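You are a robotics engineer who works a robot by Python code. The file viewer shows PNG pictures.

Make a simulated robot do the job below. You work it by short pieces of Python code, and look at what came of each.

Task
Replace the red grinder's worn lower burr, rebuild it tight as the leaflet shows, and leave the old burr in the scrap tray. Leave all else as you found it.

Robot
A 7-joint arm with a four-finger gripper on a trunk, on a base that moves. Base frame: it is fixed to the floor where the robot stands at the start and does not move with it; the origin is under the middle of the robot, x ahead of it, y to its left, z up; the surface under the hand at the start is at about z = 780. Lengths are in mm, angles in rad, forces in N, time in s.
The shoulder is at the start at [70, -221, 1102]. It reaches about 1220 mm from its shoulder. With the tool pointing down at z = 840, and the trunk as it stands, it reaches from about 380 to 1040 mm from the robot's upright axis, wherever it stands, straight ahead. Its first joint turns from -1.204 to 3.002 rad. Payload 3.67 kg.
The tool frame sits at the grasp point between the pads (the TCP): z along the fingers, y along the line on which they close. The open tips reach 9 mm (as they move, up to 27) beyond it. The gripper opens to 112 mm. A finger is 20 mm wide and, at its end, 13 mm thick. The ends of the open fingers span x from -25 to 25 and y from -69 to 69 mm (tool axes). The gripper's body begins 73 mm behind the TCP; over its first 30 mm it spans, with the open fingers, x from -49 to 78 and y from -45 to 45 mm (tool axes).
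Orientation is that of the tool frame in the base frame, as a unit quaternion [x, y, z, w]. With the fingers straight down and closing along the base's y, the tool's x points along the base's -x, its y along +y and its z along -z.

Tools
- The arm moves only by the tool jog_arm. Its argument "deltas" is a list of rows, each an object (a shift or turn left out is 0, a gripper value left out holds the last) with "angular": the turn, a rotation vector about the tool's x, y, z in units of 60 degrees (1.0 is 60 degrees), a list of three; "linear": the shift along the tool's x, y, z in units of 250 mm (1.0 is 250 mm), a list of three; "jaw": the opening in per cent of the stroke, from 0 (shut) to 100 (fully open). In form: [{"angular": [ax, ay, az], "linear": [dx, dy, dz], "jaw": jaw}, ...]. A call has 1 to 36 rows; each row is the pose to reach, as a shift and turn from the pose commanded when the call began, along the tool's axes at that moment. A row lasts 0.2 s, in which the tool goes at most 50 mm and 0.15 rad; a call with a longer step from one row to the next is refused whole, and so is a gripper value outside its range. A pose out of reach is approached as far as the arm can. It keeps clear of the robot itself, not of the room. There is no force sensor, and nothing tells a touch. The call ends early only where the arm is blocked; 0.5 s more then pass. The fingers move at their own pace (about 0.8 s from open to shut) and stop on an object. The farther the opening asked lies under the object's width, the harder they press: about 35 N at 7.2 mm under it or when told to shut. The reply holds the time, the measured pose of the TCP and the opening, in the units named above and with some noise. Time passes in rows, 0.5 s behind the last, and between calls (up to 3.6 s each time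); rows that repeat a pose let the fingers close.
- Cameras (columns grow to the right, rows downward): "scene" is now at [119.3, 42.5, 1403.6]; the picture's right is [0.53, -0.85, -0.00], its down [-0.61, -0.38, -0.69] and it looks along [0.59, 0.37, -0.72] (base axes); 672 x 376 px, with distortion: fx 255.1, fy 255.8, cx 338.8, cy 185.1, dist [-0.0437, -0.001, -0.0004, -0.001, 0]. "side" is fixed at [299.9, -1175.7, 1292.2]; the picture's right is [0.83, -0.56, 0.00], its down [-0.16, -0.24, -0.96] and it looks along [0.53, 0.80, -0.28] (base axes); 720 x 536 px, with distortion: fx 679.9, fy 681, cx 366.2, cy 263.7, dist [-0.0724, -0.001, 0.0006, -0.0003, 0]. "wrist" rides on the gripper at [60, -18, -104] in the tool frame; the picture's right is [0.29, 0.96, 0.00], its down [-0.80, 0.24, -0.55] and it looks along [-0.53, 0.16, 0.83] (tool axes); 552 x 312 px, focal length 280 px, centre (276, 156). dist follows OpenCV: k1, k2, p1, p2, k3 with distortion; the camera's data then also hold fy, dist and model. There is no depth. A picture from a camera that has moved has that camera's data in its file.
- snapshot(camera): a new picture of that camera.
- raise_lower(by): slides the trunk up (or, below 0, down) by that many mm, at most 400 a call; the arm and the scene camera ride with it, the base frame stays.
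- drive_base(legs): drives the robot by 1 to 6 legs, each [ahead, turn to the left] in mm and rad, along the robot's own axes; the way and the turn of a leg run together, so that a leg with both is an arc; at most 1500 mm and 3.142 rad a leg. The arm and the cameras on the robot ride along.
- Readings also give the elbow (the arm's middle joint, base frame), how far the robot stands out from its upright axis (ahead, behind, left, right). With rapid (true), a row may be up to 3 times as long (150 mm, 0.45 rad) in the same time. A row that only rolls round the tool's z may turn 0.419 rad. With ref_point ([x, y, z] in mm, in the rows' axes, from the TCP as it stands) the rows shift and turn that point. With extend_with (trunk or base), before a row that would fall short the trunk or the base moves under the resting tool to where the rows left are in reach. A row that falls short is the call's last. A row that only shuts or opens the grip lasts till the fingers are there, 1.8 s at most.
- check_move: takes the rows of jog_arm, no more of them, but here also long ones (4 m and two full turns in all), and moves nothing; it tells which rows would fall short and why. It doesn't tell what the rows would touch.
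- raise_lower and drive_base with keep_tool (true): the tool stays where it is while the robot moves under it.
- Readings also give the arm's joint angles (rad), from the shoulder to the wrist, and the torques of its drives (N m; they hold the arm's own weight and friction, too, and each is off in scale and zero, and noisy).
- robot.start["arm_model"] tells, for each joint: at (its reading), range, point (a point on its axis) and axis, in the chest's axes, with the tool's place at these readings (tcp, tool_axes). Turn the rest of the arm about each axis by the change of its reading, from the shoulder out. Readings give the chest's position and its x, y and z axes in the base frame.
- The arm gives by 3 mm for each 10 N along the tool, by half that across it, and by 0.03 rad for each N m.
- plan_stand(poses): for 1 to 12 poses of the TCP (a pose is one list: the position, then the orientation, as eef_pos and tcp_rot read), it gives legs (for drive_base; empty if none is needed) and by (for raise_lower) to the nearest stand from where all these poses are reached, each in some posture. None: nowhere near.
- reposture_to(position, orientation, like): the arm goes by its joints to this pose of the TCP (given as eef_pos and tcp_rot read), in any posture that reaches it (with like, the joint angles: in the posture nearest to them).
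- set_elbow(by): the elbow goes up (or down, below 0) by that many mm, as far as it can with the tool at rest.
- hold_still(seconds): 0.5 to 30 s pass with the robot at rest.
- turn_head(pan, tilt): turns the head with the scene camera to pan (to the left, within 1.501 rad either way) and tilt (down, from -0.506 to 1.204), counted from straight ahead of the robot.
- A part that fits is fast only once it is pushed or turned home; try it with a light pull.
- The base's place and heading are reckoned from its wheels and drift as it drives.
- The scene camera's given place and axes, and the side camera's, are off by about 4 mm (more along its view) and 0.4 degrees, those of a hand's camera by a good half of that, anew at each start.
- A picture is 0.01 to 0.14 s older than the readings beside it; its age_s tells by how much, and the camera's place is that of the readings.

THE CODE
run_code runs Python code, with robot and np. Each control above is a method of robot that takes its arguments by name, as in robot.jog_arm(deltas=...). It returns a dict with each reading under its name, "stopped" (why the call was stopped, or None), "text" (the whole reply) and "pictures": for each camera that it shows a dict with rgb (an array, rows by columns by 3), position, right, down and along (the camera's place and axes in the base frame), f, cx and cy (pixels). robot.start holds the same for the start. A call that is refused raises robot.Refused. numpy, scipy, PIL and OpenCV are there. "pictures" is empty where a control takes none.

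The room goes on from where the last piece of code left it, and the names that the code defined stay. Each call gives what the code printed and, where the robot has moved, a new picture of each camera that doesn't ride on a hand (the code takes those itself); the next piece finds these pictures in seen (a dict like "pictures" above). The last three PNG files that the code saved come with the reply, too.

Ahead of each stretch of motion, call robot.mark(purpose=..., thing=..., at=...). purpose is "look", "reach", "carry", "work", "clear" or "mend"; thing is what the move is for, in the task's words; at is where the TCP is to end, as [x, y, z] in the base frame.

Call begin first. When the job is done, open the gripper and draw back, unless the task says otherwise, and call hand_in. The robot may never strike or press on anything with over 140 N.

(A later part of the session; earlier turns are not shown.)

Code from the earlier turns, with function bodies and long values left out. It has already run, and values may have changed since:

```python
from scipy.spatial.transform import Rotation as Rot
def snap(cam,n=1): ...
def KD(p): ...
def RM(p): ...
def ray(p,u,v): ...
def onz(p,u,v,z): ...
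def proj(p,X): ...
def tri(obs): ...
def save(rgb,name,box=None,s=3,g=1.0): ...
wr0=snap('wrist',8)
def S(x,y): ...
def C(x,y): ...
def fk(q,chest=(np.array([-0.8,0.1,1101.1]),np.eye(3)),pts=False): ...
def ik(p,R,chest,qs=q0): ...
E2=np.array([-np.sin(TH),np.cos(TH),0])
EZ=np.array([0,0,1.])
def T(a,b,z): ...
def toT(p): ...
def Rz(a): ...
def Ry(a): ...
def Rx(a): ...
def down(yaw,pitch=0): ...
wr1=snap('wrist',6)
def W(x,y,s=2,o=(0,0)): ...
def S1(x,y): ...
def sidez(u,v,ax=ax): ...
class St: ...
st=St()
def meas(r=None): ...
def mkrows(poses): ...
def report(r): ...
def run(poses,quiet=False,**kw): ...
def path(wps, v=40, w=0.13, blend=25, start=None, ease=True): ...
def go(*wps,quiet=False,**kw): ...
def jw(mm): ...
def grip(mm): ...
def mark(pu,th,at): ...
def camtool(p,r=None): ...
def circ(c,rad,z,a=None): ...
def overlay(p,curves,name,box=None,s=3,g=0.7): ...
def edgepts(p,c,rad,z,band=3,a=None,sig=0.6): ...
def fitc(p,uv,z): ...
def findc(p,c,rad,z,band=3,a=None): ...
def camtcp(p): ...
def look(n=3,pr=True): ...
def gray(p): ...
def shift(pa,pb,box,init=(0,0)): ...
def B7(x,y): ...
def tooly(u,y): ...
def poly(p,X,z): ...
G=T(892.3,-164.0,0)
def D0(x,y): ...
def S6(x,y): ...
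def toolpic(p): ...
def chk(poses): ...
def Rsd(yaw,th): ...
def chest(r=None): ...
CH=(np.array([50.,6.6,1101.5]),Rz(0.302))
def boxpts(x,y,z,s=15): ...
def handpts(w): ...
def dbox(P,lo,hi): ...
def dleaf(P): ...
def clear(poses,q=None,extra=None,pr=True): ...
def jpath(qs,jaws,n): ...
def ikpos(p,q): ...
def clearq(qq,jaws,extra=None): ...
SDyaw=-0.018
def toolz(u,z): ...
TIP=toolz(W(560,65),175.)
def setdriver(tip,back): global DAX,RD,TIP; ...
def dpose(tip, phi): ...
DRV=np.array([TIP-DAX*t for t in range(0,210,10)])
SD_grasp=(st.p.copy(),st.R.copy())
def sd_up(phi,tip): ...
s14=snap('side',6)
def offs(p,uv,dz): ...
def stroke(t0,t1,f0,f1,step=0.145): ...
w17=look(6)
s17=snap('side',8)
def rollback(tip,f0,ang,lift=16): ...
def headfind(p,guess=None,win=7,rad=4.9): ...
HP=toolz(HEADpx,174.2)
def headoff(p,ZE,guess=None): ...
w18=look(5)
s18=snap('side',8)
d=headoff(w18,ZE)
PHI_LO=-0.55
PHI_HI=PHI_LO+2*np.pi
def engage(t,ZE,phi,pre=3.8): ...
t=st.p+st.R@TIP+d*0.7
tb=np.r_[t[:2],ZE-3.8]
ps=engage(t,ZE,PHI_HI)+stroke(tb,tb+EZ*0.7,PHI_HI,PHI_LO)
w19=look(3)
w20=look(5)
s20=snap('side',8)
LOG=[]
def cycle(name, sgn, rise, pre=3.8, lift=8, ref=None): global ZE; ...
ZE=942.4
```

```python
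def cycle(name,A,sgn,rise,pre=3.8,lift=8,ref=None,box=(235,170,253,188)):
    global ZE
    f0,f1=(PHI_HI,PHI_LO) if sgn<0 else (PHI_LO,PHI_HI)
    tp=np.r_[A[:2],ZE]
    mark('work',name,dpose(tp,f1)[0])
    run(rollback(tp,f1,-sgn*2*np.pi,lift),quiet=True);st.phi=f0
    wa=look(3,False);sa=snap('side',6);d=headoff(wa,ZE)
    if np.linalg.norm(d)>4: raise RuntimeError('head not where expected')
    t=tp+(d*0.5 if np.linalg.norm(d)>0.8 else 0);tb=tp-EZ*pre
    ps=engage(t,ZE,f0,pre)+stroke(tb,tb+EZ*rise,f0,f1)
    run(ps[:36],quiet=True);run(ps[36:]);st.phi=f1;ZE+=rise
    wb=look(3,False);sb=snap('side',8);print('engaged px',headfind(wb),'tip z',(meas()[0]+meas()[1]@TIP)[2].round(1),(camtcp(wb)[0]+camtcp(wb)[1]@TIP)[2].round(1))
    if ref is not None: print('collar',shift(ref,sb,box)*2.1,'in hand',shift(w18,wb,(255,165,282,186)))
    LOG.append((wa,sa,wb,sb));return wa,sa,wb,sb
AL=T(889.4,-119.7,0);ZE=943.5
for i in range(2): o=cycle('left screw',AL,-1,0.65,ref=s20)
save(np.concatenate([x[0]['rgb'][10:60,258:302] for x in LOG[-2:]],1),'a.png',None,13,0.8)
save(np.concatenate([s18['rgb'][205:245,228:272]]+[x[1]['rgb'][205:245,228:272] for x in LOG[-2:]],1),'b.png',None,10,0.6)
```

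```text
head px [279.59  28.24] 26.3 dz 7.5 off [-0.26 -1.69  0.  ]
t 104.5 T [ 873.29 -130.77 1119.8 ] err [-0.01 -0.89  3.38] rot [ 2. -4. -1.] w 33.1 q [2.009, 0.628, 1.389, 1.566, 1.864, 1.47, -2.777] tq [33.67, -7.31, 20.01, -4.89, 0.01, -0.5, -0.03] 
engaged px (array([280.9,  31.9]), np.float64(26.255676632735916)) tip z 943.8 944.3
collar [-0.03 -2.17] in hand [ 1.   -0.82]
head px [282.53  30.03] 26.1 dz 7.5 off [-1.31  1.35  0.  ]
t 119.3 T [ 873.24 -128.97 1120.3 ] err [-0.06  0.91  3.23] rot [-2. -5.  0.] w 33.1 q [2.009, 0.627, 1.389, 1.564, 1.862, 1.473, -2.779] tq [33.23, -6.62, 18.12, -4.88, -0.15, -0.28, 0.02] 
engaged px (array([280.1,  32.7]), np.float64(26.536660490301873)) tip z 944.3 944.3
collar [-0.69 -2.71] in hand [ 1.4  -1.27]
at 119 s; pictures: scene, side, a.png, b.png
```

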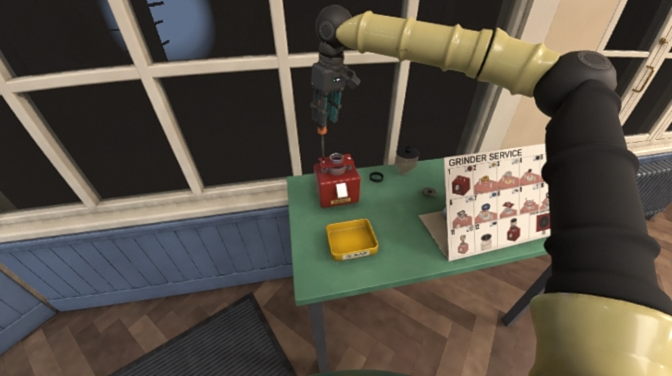

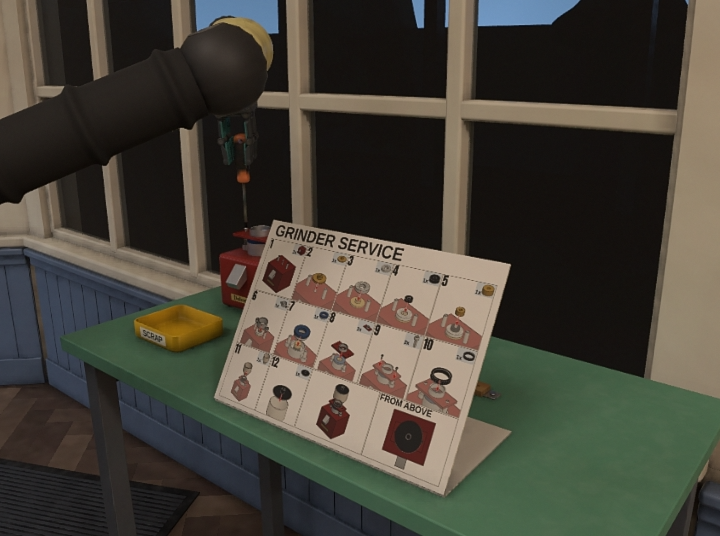

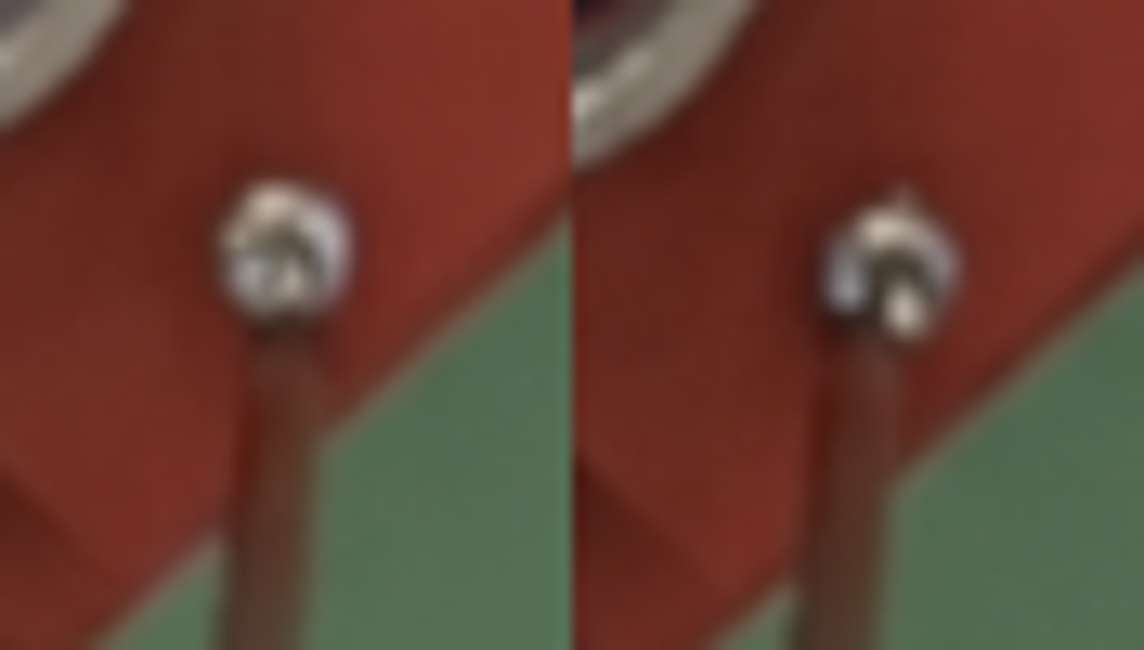

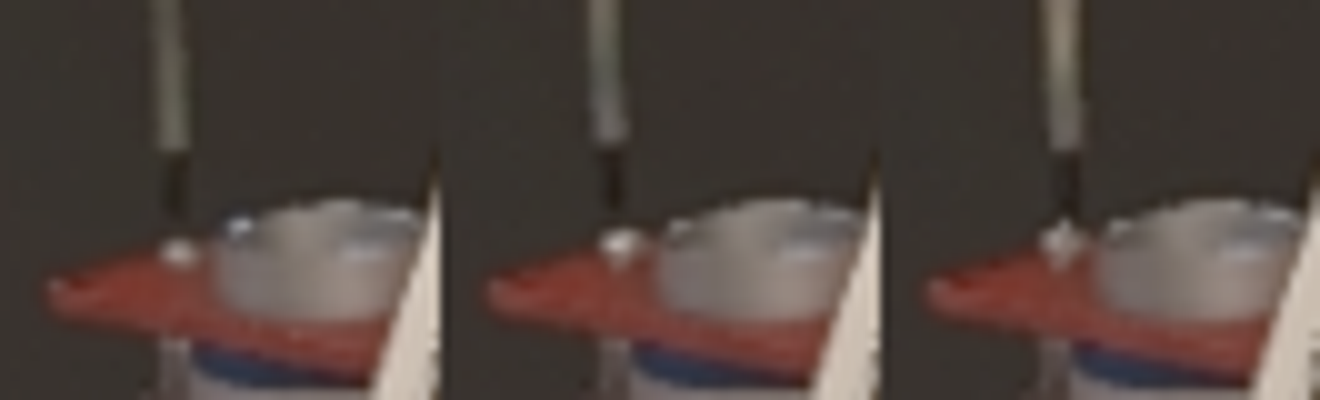

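```python
prev=shift(s20,LOG[-1][3],(235,170,253,188))[1]*2.1
for i in range(3):
    o=cycle('left screw',AL,-1,0.7,ref=s20)
    cur=shift(s20,o[3],(235,170,253,188),(0,prev/2.1))[1]*2.1;print('rise',prev-cur)
    done=prev-cur<0.3;prev=cur
    if done: break
save(np.concatenate([x[0]['rgb'][10:60,258:302] for x in LOG[-3:]],1),'a.png',None,10,0.8)
save(np.concatenate([x[1]['rgb'][205:245,228:272] for x in LOG[-2:]]+[LOG[-1][3]['rgb'][205:245,228:272]],1),'b.png',None,10,0.6)
```

```text
head px [280.19  28.06] 28.0 dz 7.5 off [-0.79 -1.45  0.  ]
t 134.1 T [ 873.02 -129.32 1119.8 ] err [-0.28  0.56  2.03] rot [ 1. -6. -6.] w 33.1 q [2.012, 0.627, 1.389, 1.566, 1.864, 1.473, -2.773] tq [34.26, -7.04, 21.81, -5.25, 0.38, -0.36, -0.07] 
engaged px (array([280.3,  32.9]), np.float64(26.247006819644078)) tip z 943.8 945.3
collar [-0.82 -2.6 ] in hand [ 1.55 -1.45]
rise -0.1117365299417763
at 134 s; pictures: scene, side, a.png, b.png
```

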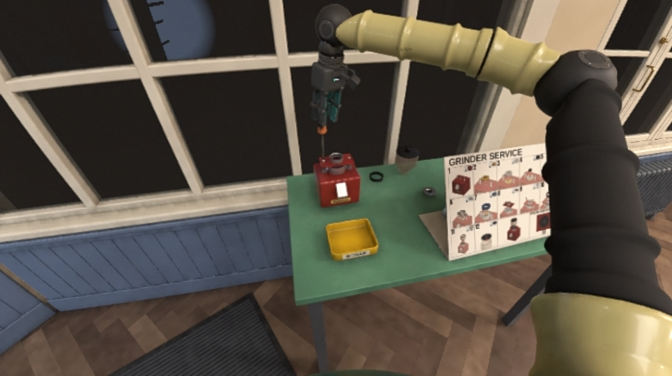

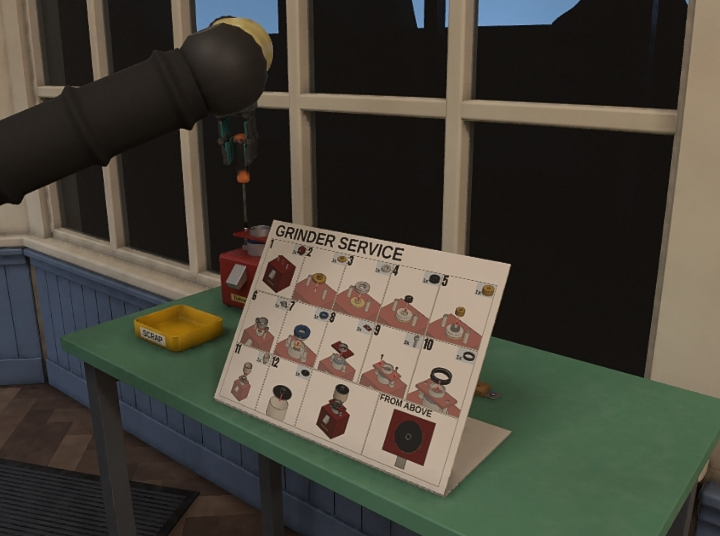

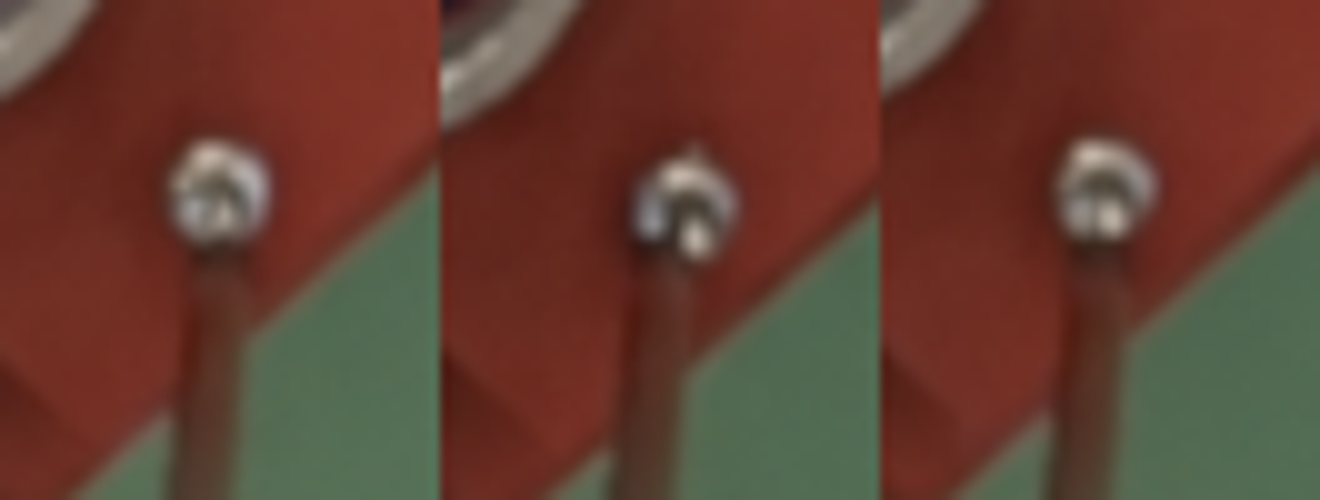

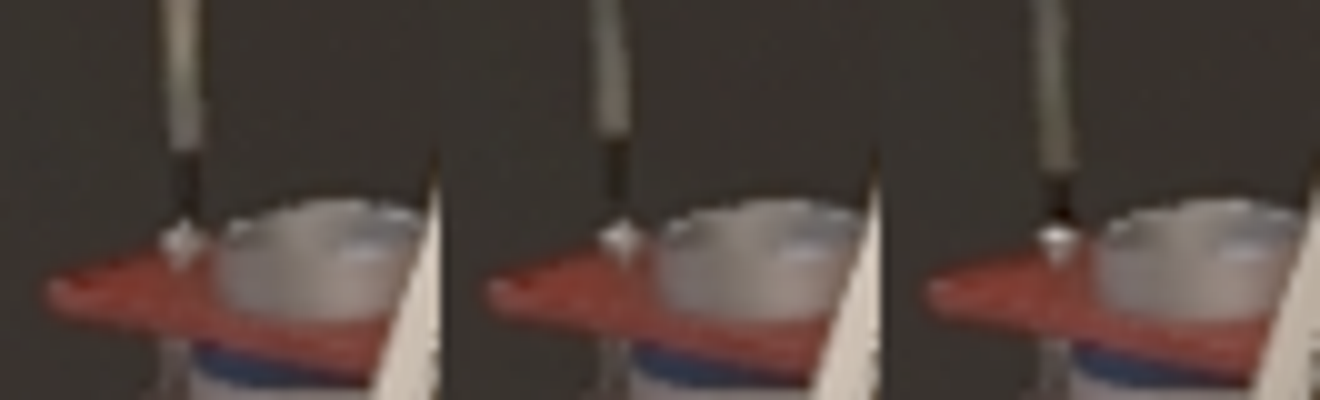

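```python
ZL_free=944.6
AR=T(892.0,-207.7,0)
mark('reach','right screw',dpose(AR+EZ*942,PHI_HI)[0])
ps=path([(*dpose(AL+EZ*966,PHI_LO),None,15),(*dpose(AR+EZ*966,PHI_LO),None,35)])
p,R=ps[-1][:2]
ps+=[(p,R@Rz(2*np.pi*i/16),st.jaw) for i in range(1,17)]+[(*dpose(AR+EZ*z,PHI_HI),st.jaw) for z in (957,950,949.6)]
print([toT(p+R@TIP).round().tolist() for p,R,j in ps[:8]])
run(ps);st.phi=PHI_HI;ZE=941.6
w21=look(5);s21=snap('side',6);d=headoff(w21,ZE)
save(w21['rgb'],'a.png',(238,0,322,70),13,0.8)
save(s21['rgb'],'b.png',(220,140,310,250),9,0.6)
```

```text
[[889.0, -120.0, 947.0], [889.0, -120.0, 959.0], [890.0, -136.0, 966.0], [891.0, -166.0, 966.0], [892.0, -196.0, 966.0], [892.0, -208.0, 966.0], [889.0, -203.0, 966.0], [889.0, -197.0, 967.0]]
t 139.7 T [ 877.72 -217.52 1122.7 ] err [ 1.82  0.35 -2.97] rot [ 1. -1.  3.] w 33.1 q [2.545, 0.393, 0.454, 1.562, 2.574, 1.012, 3.011] tq [34.46, -9.15, 13.55, -15.47, 0.13, -0.32, -0.09] 
cam-tcp [ 877.65 -217.67 1122.8 ] vs cmd [ 1.75  0.21 -2.87] rot [ 1.6 -2.9  0.5]
head px [281.96  28.63] 27.2 dz 7.5 off [-1.7   0.03  0.  ]
at 140 s; pictures: scene, side, a.png, b.png
```

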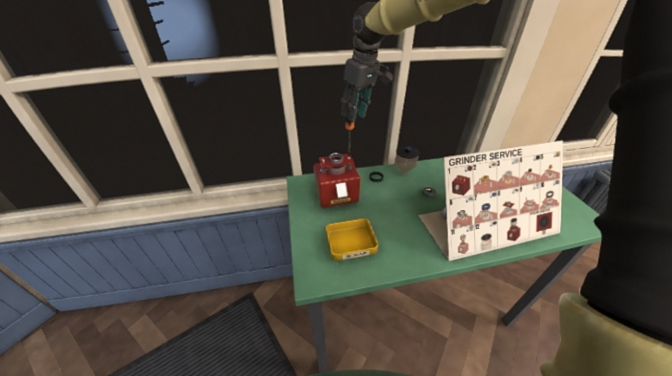

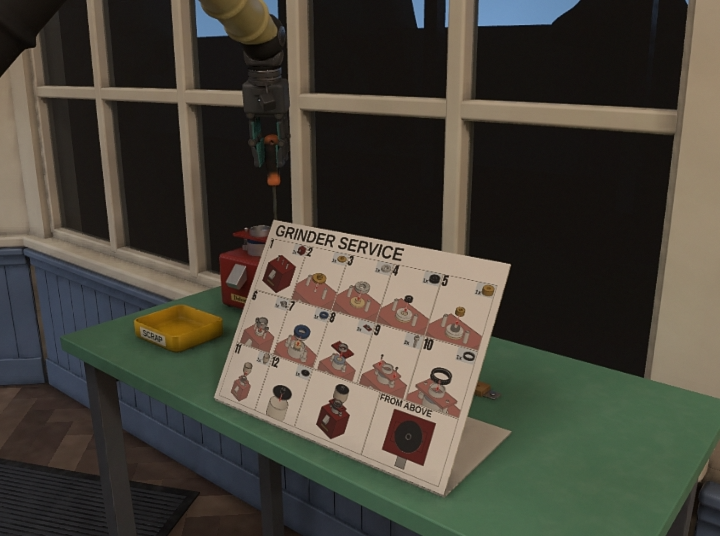

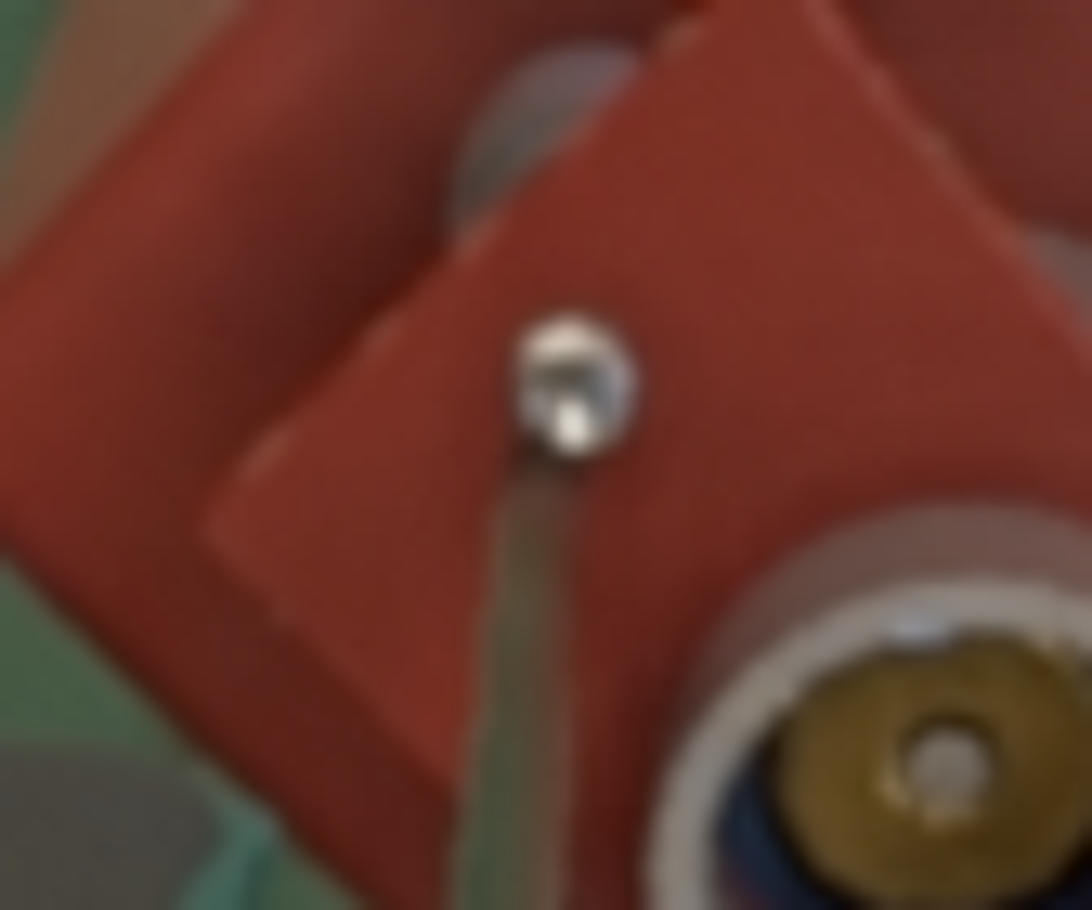

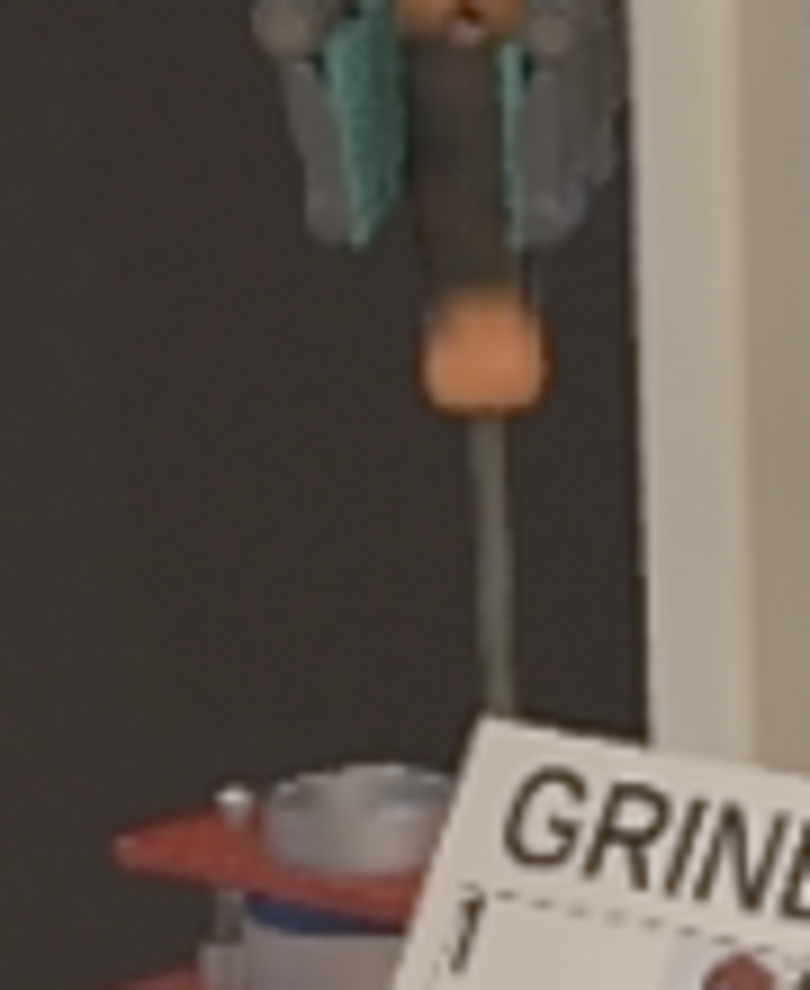

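```python
def headoff(p,ZE,guess=None):
    a,R=camtcp(p);m,Rm=meas();tz=((a+R@TIP)[2]+(m+Rm@TIP)[2]+(st.p+st.R@TIP)[2])/3;dz=tz-ZE
    hp=a+R@HP
    if guess is None: guess=proj(p,hp-EZ*dz)
    uv,sc=headfind(p,guess,5);s=onz(p,*uv,hp[2]-dz);d=s-hp;d[2]=0
    print('head px',uv,round(sc,1),'dz',round(dz,1),'off',toT(d),'screw by cam',toT(s));return d
HEADpx=np.array([280.5,32.5]);HP=toolz(HEADpx,174.2)
d=headoff(w21,ZE)
t=AR+d*0.6
mark('work','right screw',dpose(AR+EZ*938,PHI_LO)[0])
run(engage(t,ZE,PHI_HI,4.5))
w22=look(4);print(headfind(w22))
save(w22['rgb'],'a.png',(258,10,302,60),16,0.8)
```

```text
head px [281.91  28.6 ] 27.2 dz 6.1 off [-1.67 -0.23  0.  ] screw by cam [ 891.3  -207.58  942.83]
t 140.6 T [ 874.64 -216.33 1117.6 ] err [-0.26  1.68  4.43] rot [ 2. -9.  3.] w 33.1 q [2.543, 0.396, 0.449, 1.576, 2.567, 0.993, 3.014] tq [26.2, -9.45, 10.48, -11.32, -0.05, -0.18, -0.13] 
cam-tcp [ 874.71 -217.71 1117.29] vs cmd [-0.19  0.3   4.12] rot [ 5.  -9.8  0.3]
(array([280.1,  32.1]), np.float64(27.131790632289533))
at 141 s; pictures: scene, side, a.png
```

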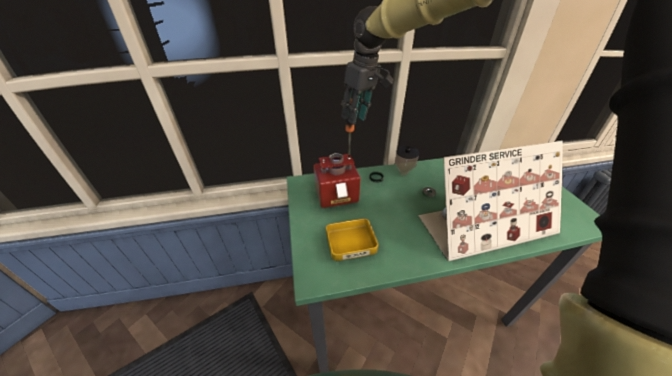

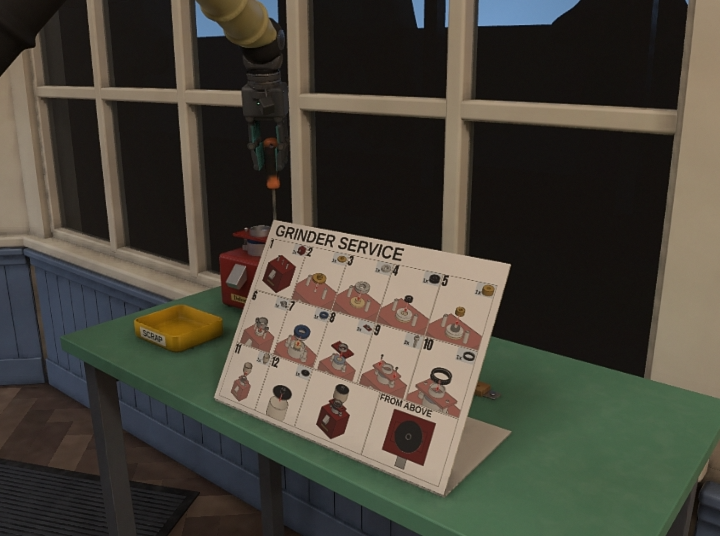

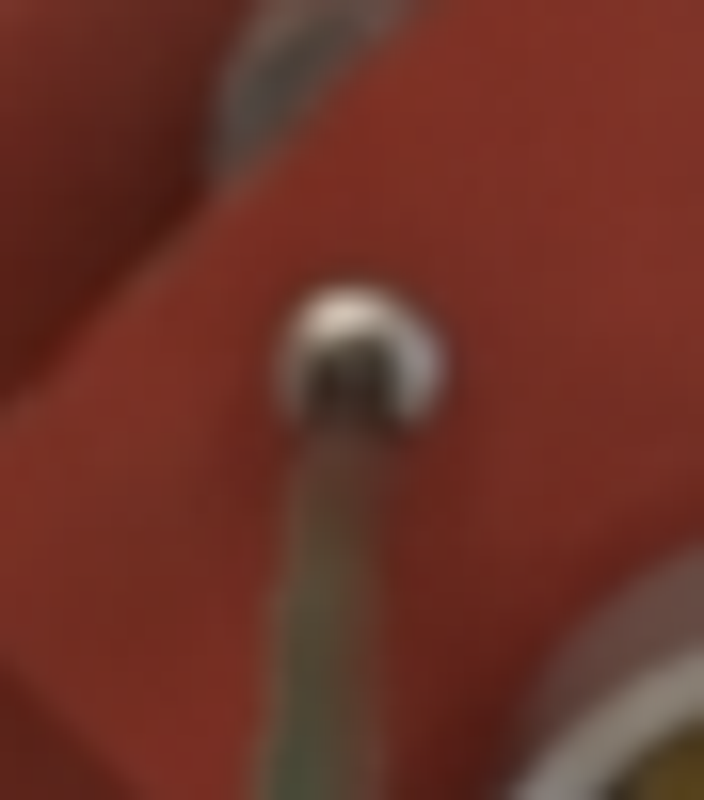

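```python
def rollback(tip,f0,ang,lift=16):
    p,R=dpose(tip+EZ*lift,f0);n=int(np.ceil(abs(ang)/0.41))
    ps=[(*dpose(tip+EZ*z,f0),st.jaw) for z in (4,lift)]+[(p,R@Rz(ang*i/n),st.jaw) for i in range(1,n+1)]
    if lift>10: ps+=[(*dpose(tip+EZ*8,f0),st.jaw)]
    return ps
tb=AR+EZ*(ZE-4.3)
ps=stroke(tb,tb+EZ*0.7,PHI_HI,PHI_LO);qs=clear(ps,extra=DRV[3:])
run(ps[:36],quiet=True);run(ps[36:]);st.phi=PHI_LO;ZE+=0.7
w23=look(3);s23=snap('side',8);print(headfind(w23))
BOXR=(264,170,283,190)
for i in range(2): o=cycle('right screw',AR,-1,0.7,lift=15-0.7*i,ref=s23,box=BOXR)
save(np.concatenate([x[0]['rgb'][10:60,258:302] for x in LOG[-2:]],1),'a.png',None,10,0.8)
```

```text
{'leaf': 200, 'table': 189, 'body': 69, 'top': 17, 'hopper': 228, 'tray': 219, 'ikerr': 0} q end [ 2.02  0.75  1.36  1.57  1.86  1.48 -2.89]
t 150.5 T [ 874.97 -217.59 1117.1 ] err [-0.93  0.29  3.03] rot [ 4. -4. -5.] w 33.1 q [2.03, 0.745, 1.353, 1.571, 1.868, 1.478, -2.889] tq [30.66, -9.73, 17.94, -5.42, -0.19, 0.01, -0.12] 
cam-tcp [ 876.03 -217.75 1117.58] vs cmd [0.14 0.12 3.51] rot [ 3.1 -4.5 -6.2]
(array([280.3,  31.9]), np.float64(26.259235977883876))
head px [279.57  28.68] 26.9 dz 7.5 off [ 0.4  -1.27  0.  ] screw by cam [ 891.92 -206.95  944.33]
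t 165.8 T [ 875.78 -216.69 1118.7 ] err [-0.12  1.18  3.43] rot [ 2. -4. -3.] w 33.1 q [2.032, 0.744, 1.354, 1.571, 1.868, 1.482, -2.89] tq [33.48, -9.65, 21.6, -5.12, 0.44, -0.34, -0.05] 
engaged px (array([280.3,  31.7]), np.float64(27.111844238789047)) tip z 942.7 943.3
collar [-0.08 -0.9 ] in hand [ 1.64 -1.34]
head px [281.74  29.12] 27.4 dz 6.4 off [-1.2   0.08  0.  ] screw by cam [ 891.23 -207.84  943.87]
t 181.3 T [ 875.64 -215.81 1117.5 ] err [-0.26  2.07  1.53] rot [ 1. -6. -8.] w 33.1 q [2.032, 0.742, 1.353, 1.569, 1.866, 1.482, -2.885] tq [30.99, -9.91, 17.22, -3.89, 0.19, -0.24, 0.01] 
engaged px (array([280.3,  31.7]), np.float64(26.521474203654414)) tip z 941.5 942.9
collar [-0.35 -1.73] in hand [ 1.86 -1.57]
at 181 s; pictures: scene, side, a.png
```

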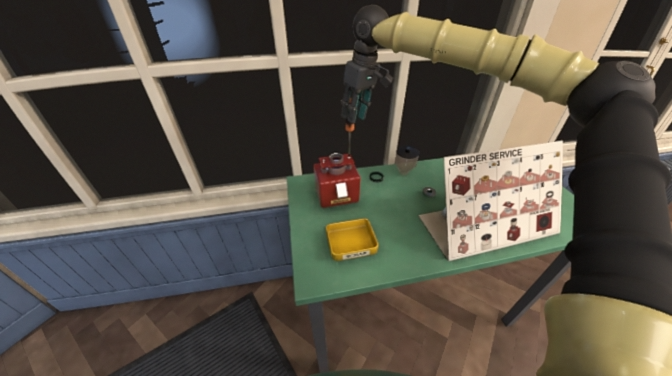

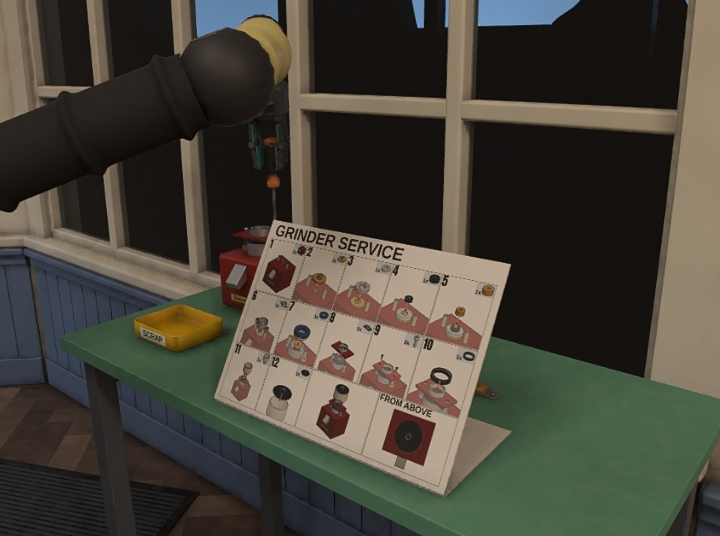

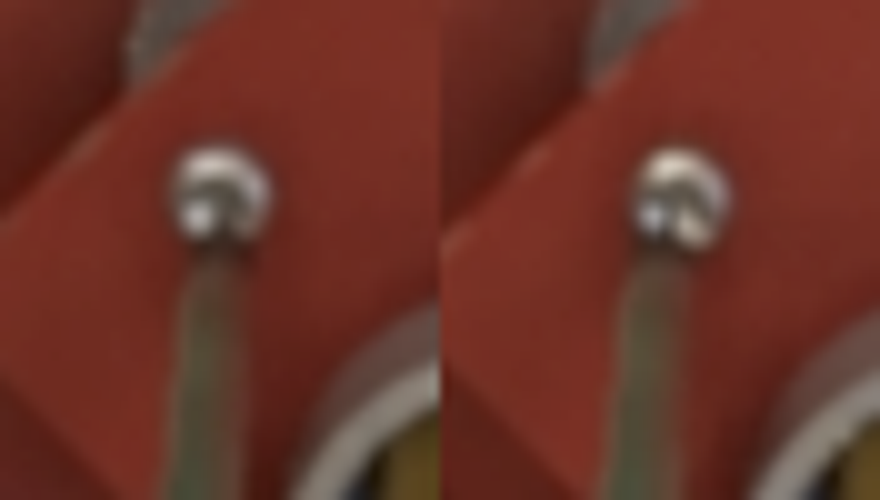

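```python
prev=-1.73
for i in range(3):
    o=cycle('right screw',AR,-1,0.7 if i<2 else 0.0,lift=13.5-0.5*i,ref=s23,box=BOXR)
    cur=shift(s23,o[3],BOXR,(0,prev/2.1))[1]*2.1;print('rise',prev-cur)
    done=prev-cur<0.3;prev=cur
    if done: break
save(np.concatenate([x[0]['rgb'][10:60,258:302] for x in LOG[-3:]],1),'a.png',None,10,0.8)
```

```text
head px [283.54  29.56] 26.4 dz 6.7 off [-2.11  1.57  0.  ] screw by cam [ 890.9  -206.78  945.61]
t 196.3 T [ 876.33 -217.29 1120.1 ] err [0.43 0.59 3.43] rot [ 6. -6. -3.] w 33.1 q [2.021, 0.745, 1.37, 1.569, 1.861, 1.487, -2.89] tq [30.9, -8.43, 17.62, -3.84, 0.25, 0.12, 0.02] 
engaged px (array([281.1,  30.7]), np.float64(26.16255960113647)) tip z 944.2 944.8
collar [ 0.05 -2.42] in hand [ 1.75 -1.41]
rise 0.6853068374232731
head px [283.13  28.68] 26.7 dz 6.0 off [-2.52  0.54  0.  ] screw by cam [ 891.11 -208.02  945.57]
t 211.8 T [ 877.37 -216.99 1120.2 ] err [1.47 0.89 2.83] rot [ 4. -4.  1.] w 33.1 q [2.03, 0.744, 1.356, 1.567, 1.869, 1.482, -2.896] tq [29.46, -10.62, 17.39, -4.59, 0.0, -0.16, 0.04] 
engaged px (array([280.5,  30.9]), np.float64(26.2251873164199)) tip z 944.2 944.7
collar [-0.16 -3.29] in hand [ 2.22 -1.73]
rise 0.8739384962849104
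head px [279.37  29.28] 27.0 dz 7.0 off [ 0.76 -1.1   0.  ] screw by cam [ 890.94 -207.56  946.51]
t 227.3 T [ 874.96 -216.96 1120.4 ] err [-0.94  0.92  3.03] rot [ 4. -4. -5.] w 33.1 q [2.033, 0.745, 1.354, 1.573, 1.868, 1.48, -2.885] tq [30.74, -9.92, 18.16, -5.15, 0.41, -0.06, -0.11] 
engaged px (array([279.9,  31.3]), np.float64(24.825000840989773)) tip z 944.4 944.3
collar [-0.99 -3.24] in hand [ 2.49 -2.4 ]
rise -0.049511992475105515
at 227 s; pictures: scene, side, a.png
```

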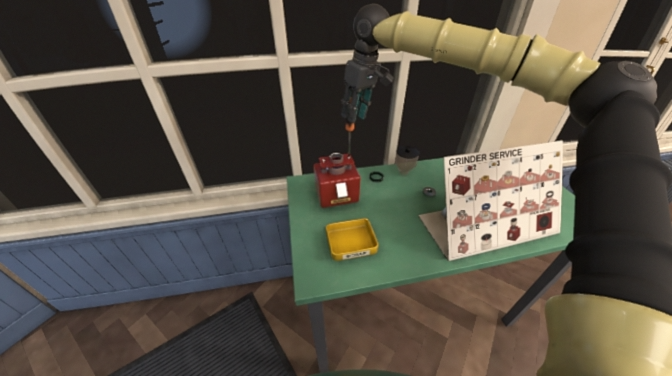

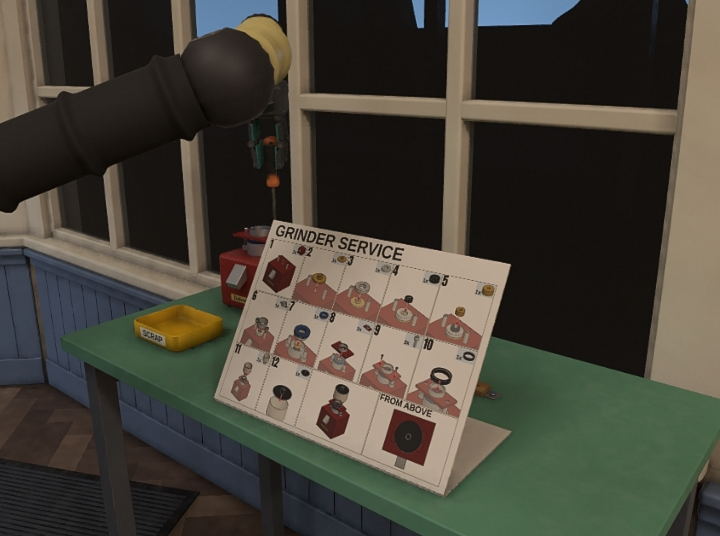

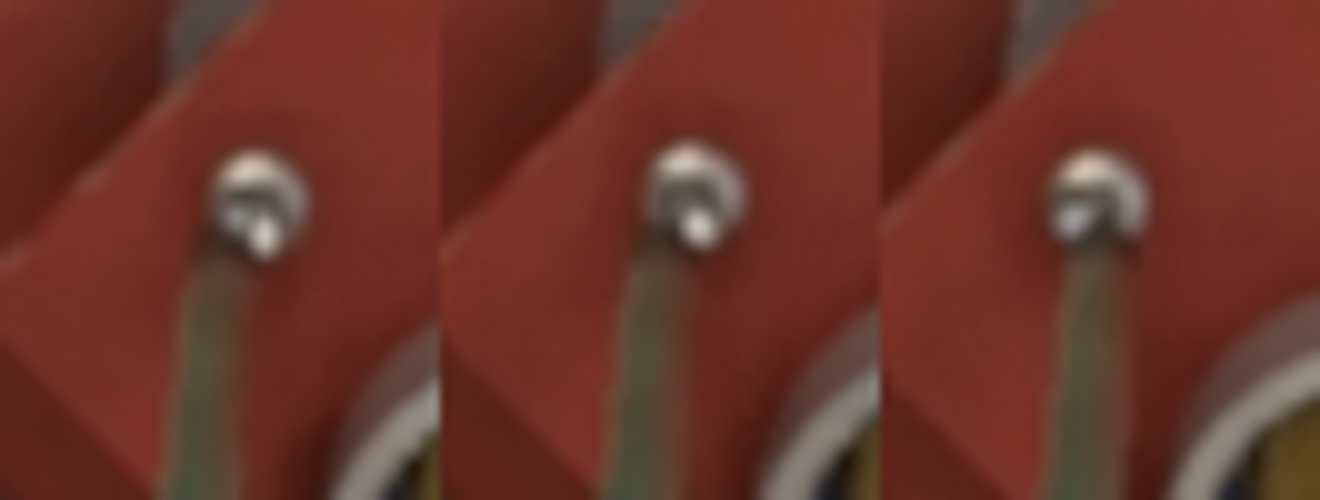

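```python
print([toT(onz(wr1,*W(*u),812)) for u in [(500,145),(688,197),(763,22)]],[toT(onz(wr0,*W(*u),812)) for u in [(748,166),(957,172),(735,322)]])
def sd_down(phi_now,A):
    ph=[phi_now+(2.3-phi_now)*x for x in (0.12,0.55,1.0)]
    w=[(*dpose(np.r_[A[:2],975],phi_now),None,14)]
    w+=[(dpose(T(880,-235,1000),ph[1])[0],Rot.from_rotvec(-0.12*E2).as_matrix()@dpose(AR,ph[1])[1],None)]
    w+=[(T(760,-290,1085),Rot.from_rotvec(-0.45*E2).as_matrix()@dpose(AR,2.45)[1],None)]
    w+=[(T(692,-340,930),Rsd(SDyaw,0.36),None),(SD_grasp[0]+EZ*30,SD_grasp[1],None,30),(SD_grasp[0]+EZ*5,None,None,15),(SD_grasp[0],None,None,6)]
    return w
ps=path(sd_down(st.phi,AR),w=0.138);print(len(ps))
qs=clear(ps[2:],extra=DRV);print(qs[::3]);print([toT(p+R@TIP).round().tolist() for p,R,j in ps[::2]])
chk(ps[:36])
```

```text
[array([ 725.62, -228.98,  812.  ]), array([724.08, -92.04, 812.  ]), array([608.9 , -94.34, 812.  ])] [array([ 595.08, -242.67,  812.  ]), array([601.87, -97.25, 812.  ]), array([ 725.54, -230.44,  812.  ])]
40
{'leaf': 12, 'table': 3, 'body': 60, 'top': 22, 'hopper': 91, 'tray': 76, 'ikerr': 0} q end [ 1.64  1.34  0.86  2.37 -0.43  1.09  1.95]
[[ 2.06  0.73  1.36  1.54  1.89  1.52 -2.89]
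 [ 2.11  0.73  1.32  1.57  1.85  1.5  -2.48]
 [ 2.15  0.71  1.27  1.59  1.81  1.5  -2.05]
 [ 2.19  0.68  1.22  1.59  1.8   1.53 -1.64]
 [ 2.22  0.65  1.18  1.59  1.8   1.56 -1.22]
 [ 2.25  0.73  1.14  1.71  1.78  1.5  -0.78]
 [ 2.28  0.81  1.1   1.83  1.75  1.46 -0.34]
 [ 2.3   0.89  1.06  1.94  1.69  1.42  0.11]
 [ 2.29  1.04  1.03  2.13  1.47  1.28  0.51]
 [ 2.19  1.24  1.01  2.34  0.98  1.1   0.94]
 [ 1.97  1.37  0.98  2.47  0.3   1.05  1.47]
 [ 1.75  1.38  0.9   2.44 -0.23  1.06  1.81]
 [ 1.65  1.34  0.86  2.38 -0.42  1.09  1.94]]
[[892.0, -208.0, 947.0], [892.0, -208.0, 973.0], [896.0, -210.0, 980.0], [900.0, -214.0, 985.0], [902.0, -219.0, 989.0], [903.0, -224.0, 994.0], [903.0, -230.0, 999.0], [898.0, -237.0, 999.0], [883.0, -246.0, 983.0], [868.0, -257.0, 967.0], [855.0, -269.0, 952.0], [841.0, -284.0, 937.0], [826.0, -299.0, 922.0], [838.0, -301.0, 903.0], [853.0, -305.0, 890.0], [862.0, -315.0, 883.0], [864.0, -332.0, 881.0], [863.0, -350.0, 856.0], [863.0, -363.0, 814.0], [863.0, -364.0, 788.0]]
every row is in reach
at 227 s; pictures: scene, side
```

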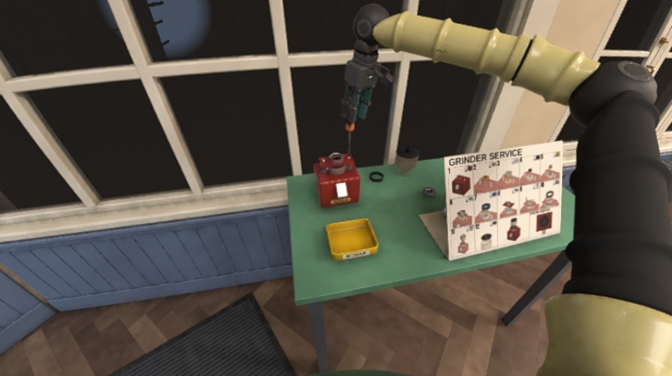

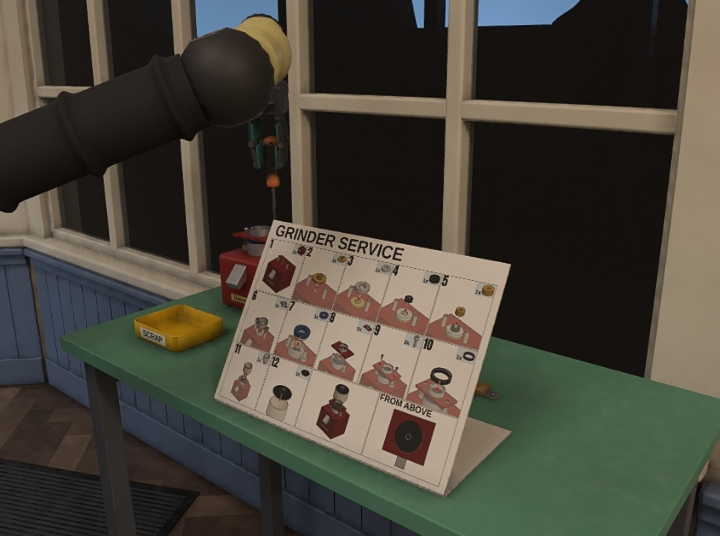

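```python
mark('carry','screwdriver',SD_grasp[0])
run(ps[:33]);print(toT(np.array(st.r['elbow'])))
clear(ps[33:],extra=DRV)
run(ps[33:])
w24=look(4)
save(w24['rgb'],'b.png',None,2,0.7)
```

```text
t 234.4 T [ 698.25 -336.48  945.2 ] err [-0.44 -1.39 -0.04] rot [3. 6. 2.] w 33.1 q [1.995, 1.367, 0.949, 2.47, 0.307, 1.042, 1.473] tq [17.47, -15.58, 21.19, 1.25, -2.14, -0.02, -0.08] 
[ 246.19 -732.88 1138.4 ]
{'leaf': 12, 'table': 3, 'body': 105, 'top': 124, 'hopper': 91, 'tray': 76, 'ikerr': 0} q end [ 1.66  1.33  0.84  2.37 -0.43  1.09  1.95]
t 236.3 T [ 686.48 -363.48  813.3 ] err [-1.52 -1.18 -0.7 ] rot [ 2. -3. -1.] w 33.1 q [1.669, 1.332, 0.824, 2.372, -0.436, 1.1, 1.965] tq [15.22, -5.44, 16.68, 6.63, -1.04, -0.03, -0.06] 
cam-tcp [ 687.71 -364.52  812.54] vs cmd [-0.29 -2.22 -1.46] rot [ 3.1 -3.5 -0.6]
at 236 s; pictures: scene, side, b.png
```

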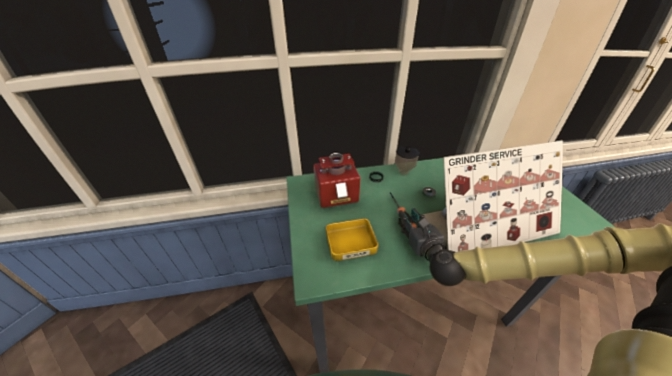

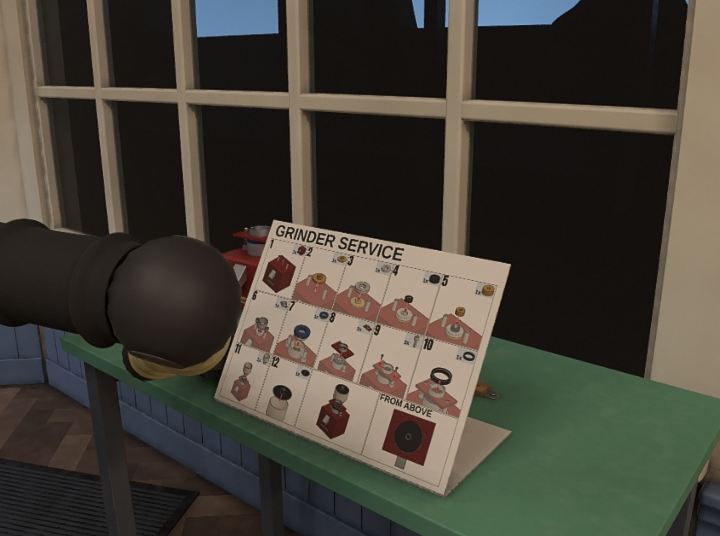

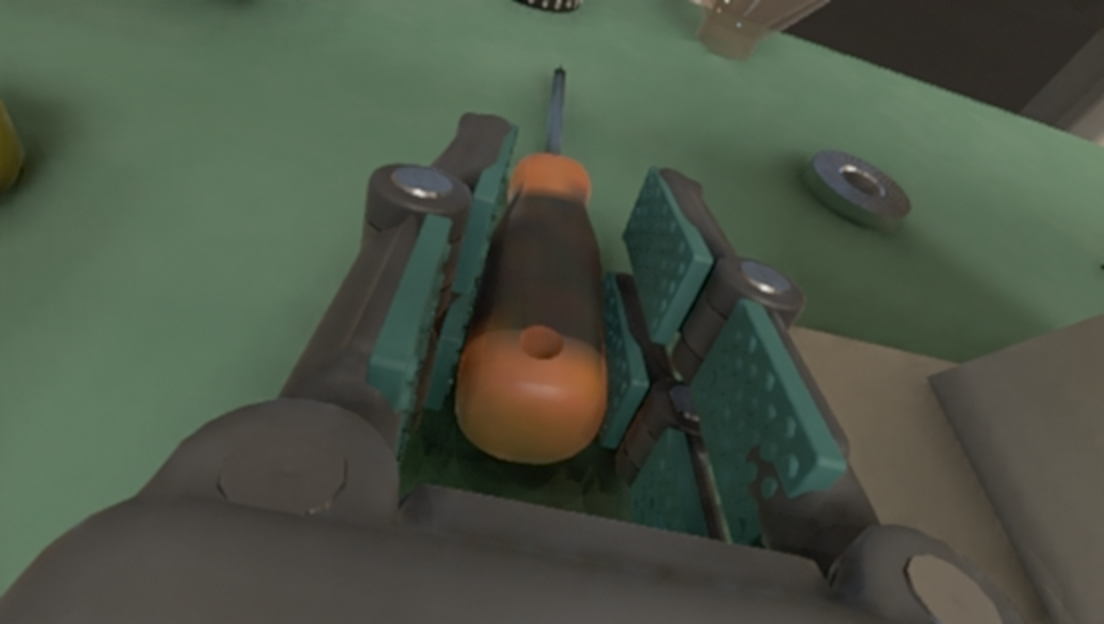

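```python
Y90=down(-np.pi/2)
SD_put=(st.p.copy(),st.R.copy())
up=path([(st.p+EZ*30,None,jw(54),20),(T(700,-335,960),Rsd(SDyaw,0.45),None)])
qs=clear(up[1:]);qa=qs[-1]
for z in (1010,1040,1070):
    qt,e=ik(G+EZ*z,Y90,CH,np.array([2.45,0.05,0.2,1.5,-0.2,-1.0,1.8]));print(qt,e)
    clearq([qa,qt],[jw(54),jw(54)]);print([toT(fk(qa+(qt-qa)*t,CH)[0]).round().tolist() for t in np.linspace(0,1,8)])
```

```text
{'leaf': 13, 'table': 31, 'body': 102, 'top': 148, 'hopper': 205, 'tray': 77, 'ikerr': 0} q end [2.02 1.36 0.96 2.47 0.34 1.08 1.53]
[ 2.43  0.05  0.2   1.48 -0.2  -0.97  1.8 ] 2.2309179088075305e-05
{'leaf': 37, 'table': 91, 'body': -24, 'top': -26, 'hopper': 188, 'tray': 102}
[[700.0, -335.0, 960.0], [765.0, -260.0, 955.0], [809.0, -193.0, 943.0], [836.0, -144.0, 928.0], [853.0, -120.0, 916.0], [867.0, -121.0, 917.0], [881.0, -140.0, 946.0], [892.0, -164.0, 1010.0]]
[ 2.46  0.05  0.2   1.46 -0.2  -1.02  1.8 ] 5.706669889915271e-05
{'leaf': 37, 'table': 107, 'body': -13, 'top': -25, 'hopper': 188, 'tray': 112}
[[700.0, -335.0, 960.0], [767.0, -260.0, 958.0], [811.0, -193.0, 950.0], [839.0, -144.0, 938.0], [857.0, -120.0, 930.0], [870.0, -121.0, 936.0], [883.0, -141.0, 970.0], [892.0, -164.0, 1040.0]]
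[ 2.48  0.05  0.21  1.44 -0.19 -1.07  1.79] 0.00012427555233273215
{'leaf': 37, 'table': 122, 'body': 2, 'top': -26, 'hopper': 188, 'tray': 114}
[[700.0, -335.0, 960.0], [768.0, -260.0, 961.0], [814.0, -193.0, 956.0], [843.0, -144.0, 948.0], [861.0, -121.0, 944.0], [875.0, -122.0, 955.0], [887.0, -142.0, 994.0], [892.0, -164.0, 1070.0]]
at 236 s; pictures: none, as the robot has not moved
```

```python
for z0,th,e2 in ((1060,0.6,-300),(1090,0.6,-300),(1060,0.9,-300),(1040,1.1,-290),(1070,1.1,-290)):
    up=path([(st.p+EZ*30,None,jw(54),20),(T(692,-345,900),Rsd(SDyaw,0.33),None),(T(715,e2,z0),Rsd(0.1,th),None)])
    qs=clear(up[1:]);qa=qs[-1]
    qt,e=ik(G+EZ*1040,Y90,CH,np.array([2.45,0.05,0.2,1.5,-0.2,-1.0,1.8]))
    clearq([qa,qt],[jw(54),jw(54)]);print(len(up),[toT(fk(qa+(qt-qa)*t,CH)[0]).round().tolist() for t in np.linspace(0,1,8)])
```

```text
{'leaf': 13, 'table': 30, 'body': 101, 'top': 144, 'hopper': 207, 'tray': 75, 'ikerr': 0} q end [2.23 1.28 1.06 2.4  0.89 1.05 1.24]
{'leaf': 67, 'table': 180, 'body': 60, 'top': 10, 'hopper': 234, 'tray': 186}
9 [[715.0, -300.0, 1060.0], [789.0, -235.0, 1072.0], [839.0, -171.0, 1071.0], [868.0, -118.0, 1056.0], [881.0, -87.0, 1031.0], [886.0, -88.0, 1007.0], [889.0, -118.0, 1004.0], [892.0, -164.0, 1040.0]]
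{'leaf': 13, 'table': 29, 'body': 102, 'top': 147, 'hopper': 208, 'tray': 75, 'ikerr': 0} q end [2.27 1.27 1.09 2.38 0.97 1.07 1.2 ]
{'leaf': 74, 'table': 189, 'body': 69, 'top': 19, 'hopper': 252, 'tray': 195}
10 [[715.0, -300.0, 1090.0], [791.0, -235.0, 1103.0], [844.0, -170.0, 1102.0], [874.0, -115.0, 1084.0], [887.0, -82.0, 1053.0], [889.0, -81.0, 1022.0], [890.0, -113.0, 1010.0], [892.0, -164.0, 1040.0]]
{'leaf': 13, 'table': 31, 'body': 100, 'top': 142, 'hopper': 207, 'tray': 76, 'ikerr': 0} q end [2.28 1.19 1.08 2.28 1.31 1.16 1.04]
{'leaf': 68, 'table': 198, 'body': 78, 'top': 26, 'hopper': 227, 'tray': 208}
9 [[715.0, -300.0, 1060.0], [807.0, -245.0, 1080.0], [871.0, -184.0, 1093.0], [906.0, -124.0, 1091.0], [915.0, -81.0, 1070.0], [909.0, -72.0, 1038.0], [899.0, -104.0, 1019.0], [892.0, -164.0, 1040.0]]
{'leaf': 13, 'table': 29, 'body': 96, 'top': 135, 'hopper': 206, 'tray': 75, 'ikerr': 0} q end [2.26 1.11 1.08 2.2  1.5  1.23 0.97]
{'leaf': 77, 'table': 201, 'body': 81, 'top': 30, 'hopper': 214, 'tray': 190}
11 [[715.0, -290.0, 1040.0], [817.0, -242.0, 1058.0], [889.0, -185.0, 1078.0], [927.0, -125.0, 1086.0], [934.0, -78.0, 1073.0], [922.0, -65.0, 1044.0], [905.0, -97.0, 1022.0], [892.0, -164.0, 1040.0]]
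{'leaf': 13, 'table': 29, 'body': 98, 'top': 140, 'hopper': 207, 'tray': 75, 'ikerr': 0} q end [2.29 1.11 1.11 2.18 1.55 1.27 0.95]
{'leaf': 82, 'table': 207, 'body': 87, 'top': 35, 'hopper': 230, 'tray': 217}
11 [[715.0, -290.0, 1070.0], [819.0, -242.0, 1086.0], [894.0, -185.0, 1105.0], [933.0, -124.0, 1110.0], [940.0, -74.0, 1092.0], [927.0, -60.0, 1057.0], [908.0, -93.0, 1028.0], [892.0, -164.0, 1040.0]]
at 236 s; pictures: none, as the robot has not moved
```

```python
def repost(p,R,like):
    r=robot.reposture_to(position=[float(x) for x in p],orientation=[float(x) for x in Rot.from_matrix(R).as_quat()],like=[float(x) for x in like])
    st.r=r;st.p=np.array(p,float);st.R=R.copy();report(r)
    if r['stopped']: print(r['text']);raise RuntimeError('stopped')
mark('clear','screwdriver',T(715,-300,1070))
run([(st.p,st.R,jw(42))],quiet=True)
up=path([(st.p+EZ*30,None,jw(54),20),(T(692,-345,900),Rsd(SDyaw,0.33),None),(T(715,-300,1072),Rsd(0.1,0.87),jw(64))])
run(up)
qa=np.array(st.r['joint angles']);qt,e=ik(G+EZ*1050,Y90,CH,np.array([2.45,0.05,0.2,1.5,-0.2,-1.0,1.8]));clearq([qa,qt],[jw(64)]*2)
mark('reach','top plate',G+EZ*966)
repost(G+EZ*1050,Y90,qt)
w25=look(5)
save(w25['rgb'],'b.png',None,2,0.7)
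```

```text
t 239.3 T [ 717.15 -298.32 1068.6 ] err [ 2.15  1.68 -3.4 ] rot [ 2. -2.  1.] w 63.2 q [2.269, 1.196, 1.107, 2.283, 1.288, 1.161, 1.049] tq [20.76, -21.7, 21.63, -6.08, -1.09, -0.6, -0.01] 
{'leaf': 67, 'table': 206, 'body': 86, 'top': 34, 'hopper': 231, 'tray': 211}
t 244.3 T [ 892.29 -164.33 1049.4 ] err [-0.01 -0.33 -0.6 ] rot [-0. -3. -2.] w 63.2 q [2.471, 0.042, 0.194, 1.459, -0.18, -1.031, 1.785] tq [36.58, 2.08, 3.21, -16.46, 0.1, -0.06, 0.04] 
cam-tcp [ 893.97 -163.35 1049.61] vs cmd [ 1.67  0.65 -0.39] rot [ 0.  -0.3 -1.2]
at 244 s; pictures: scene, side, b.png
```

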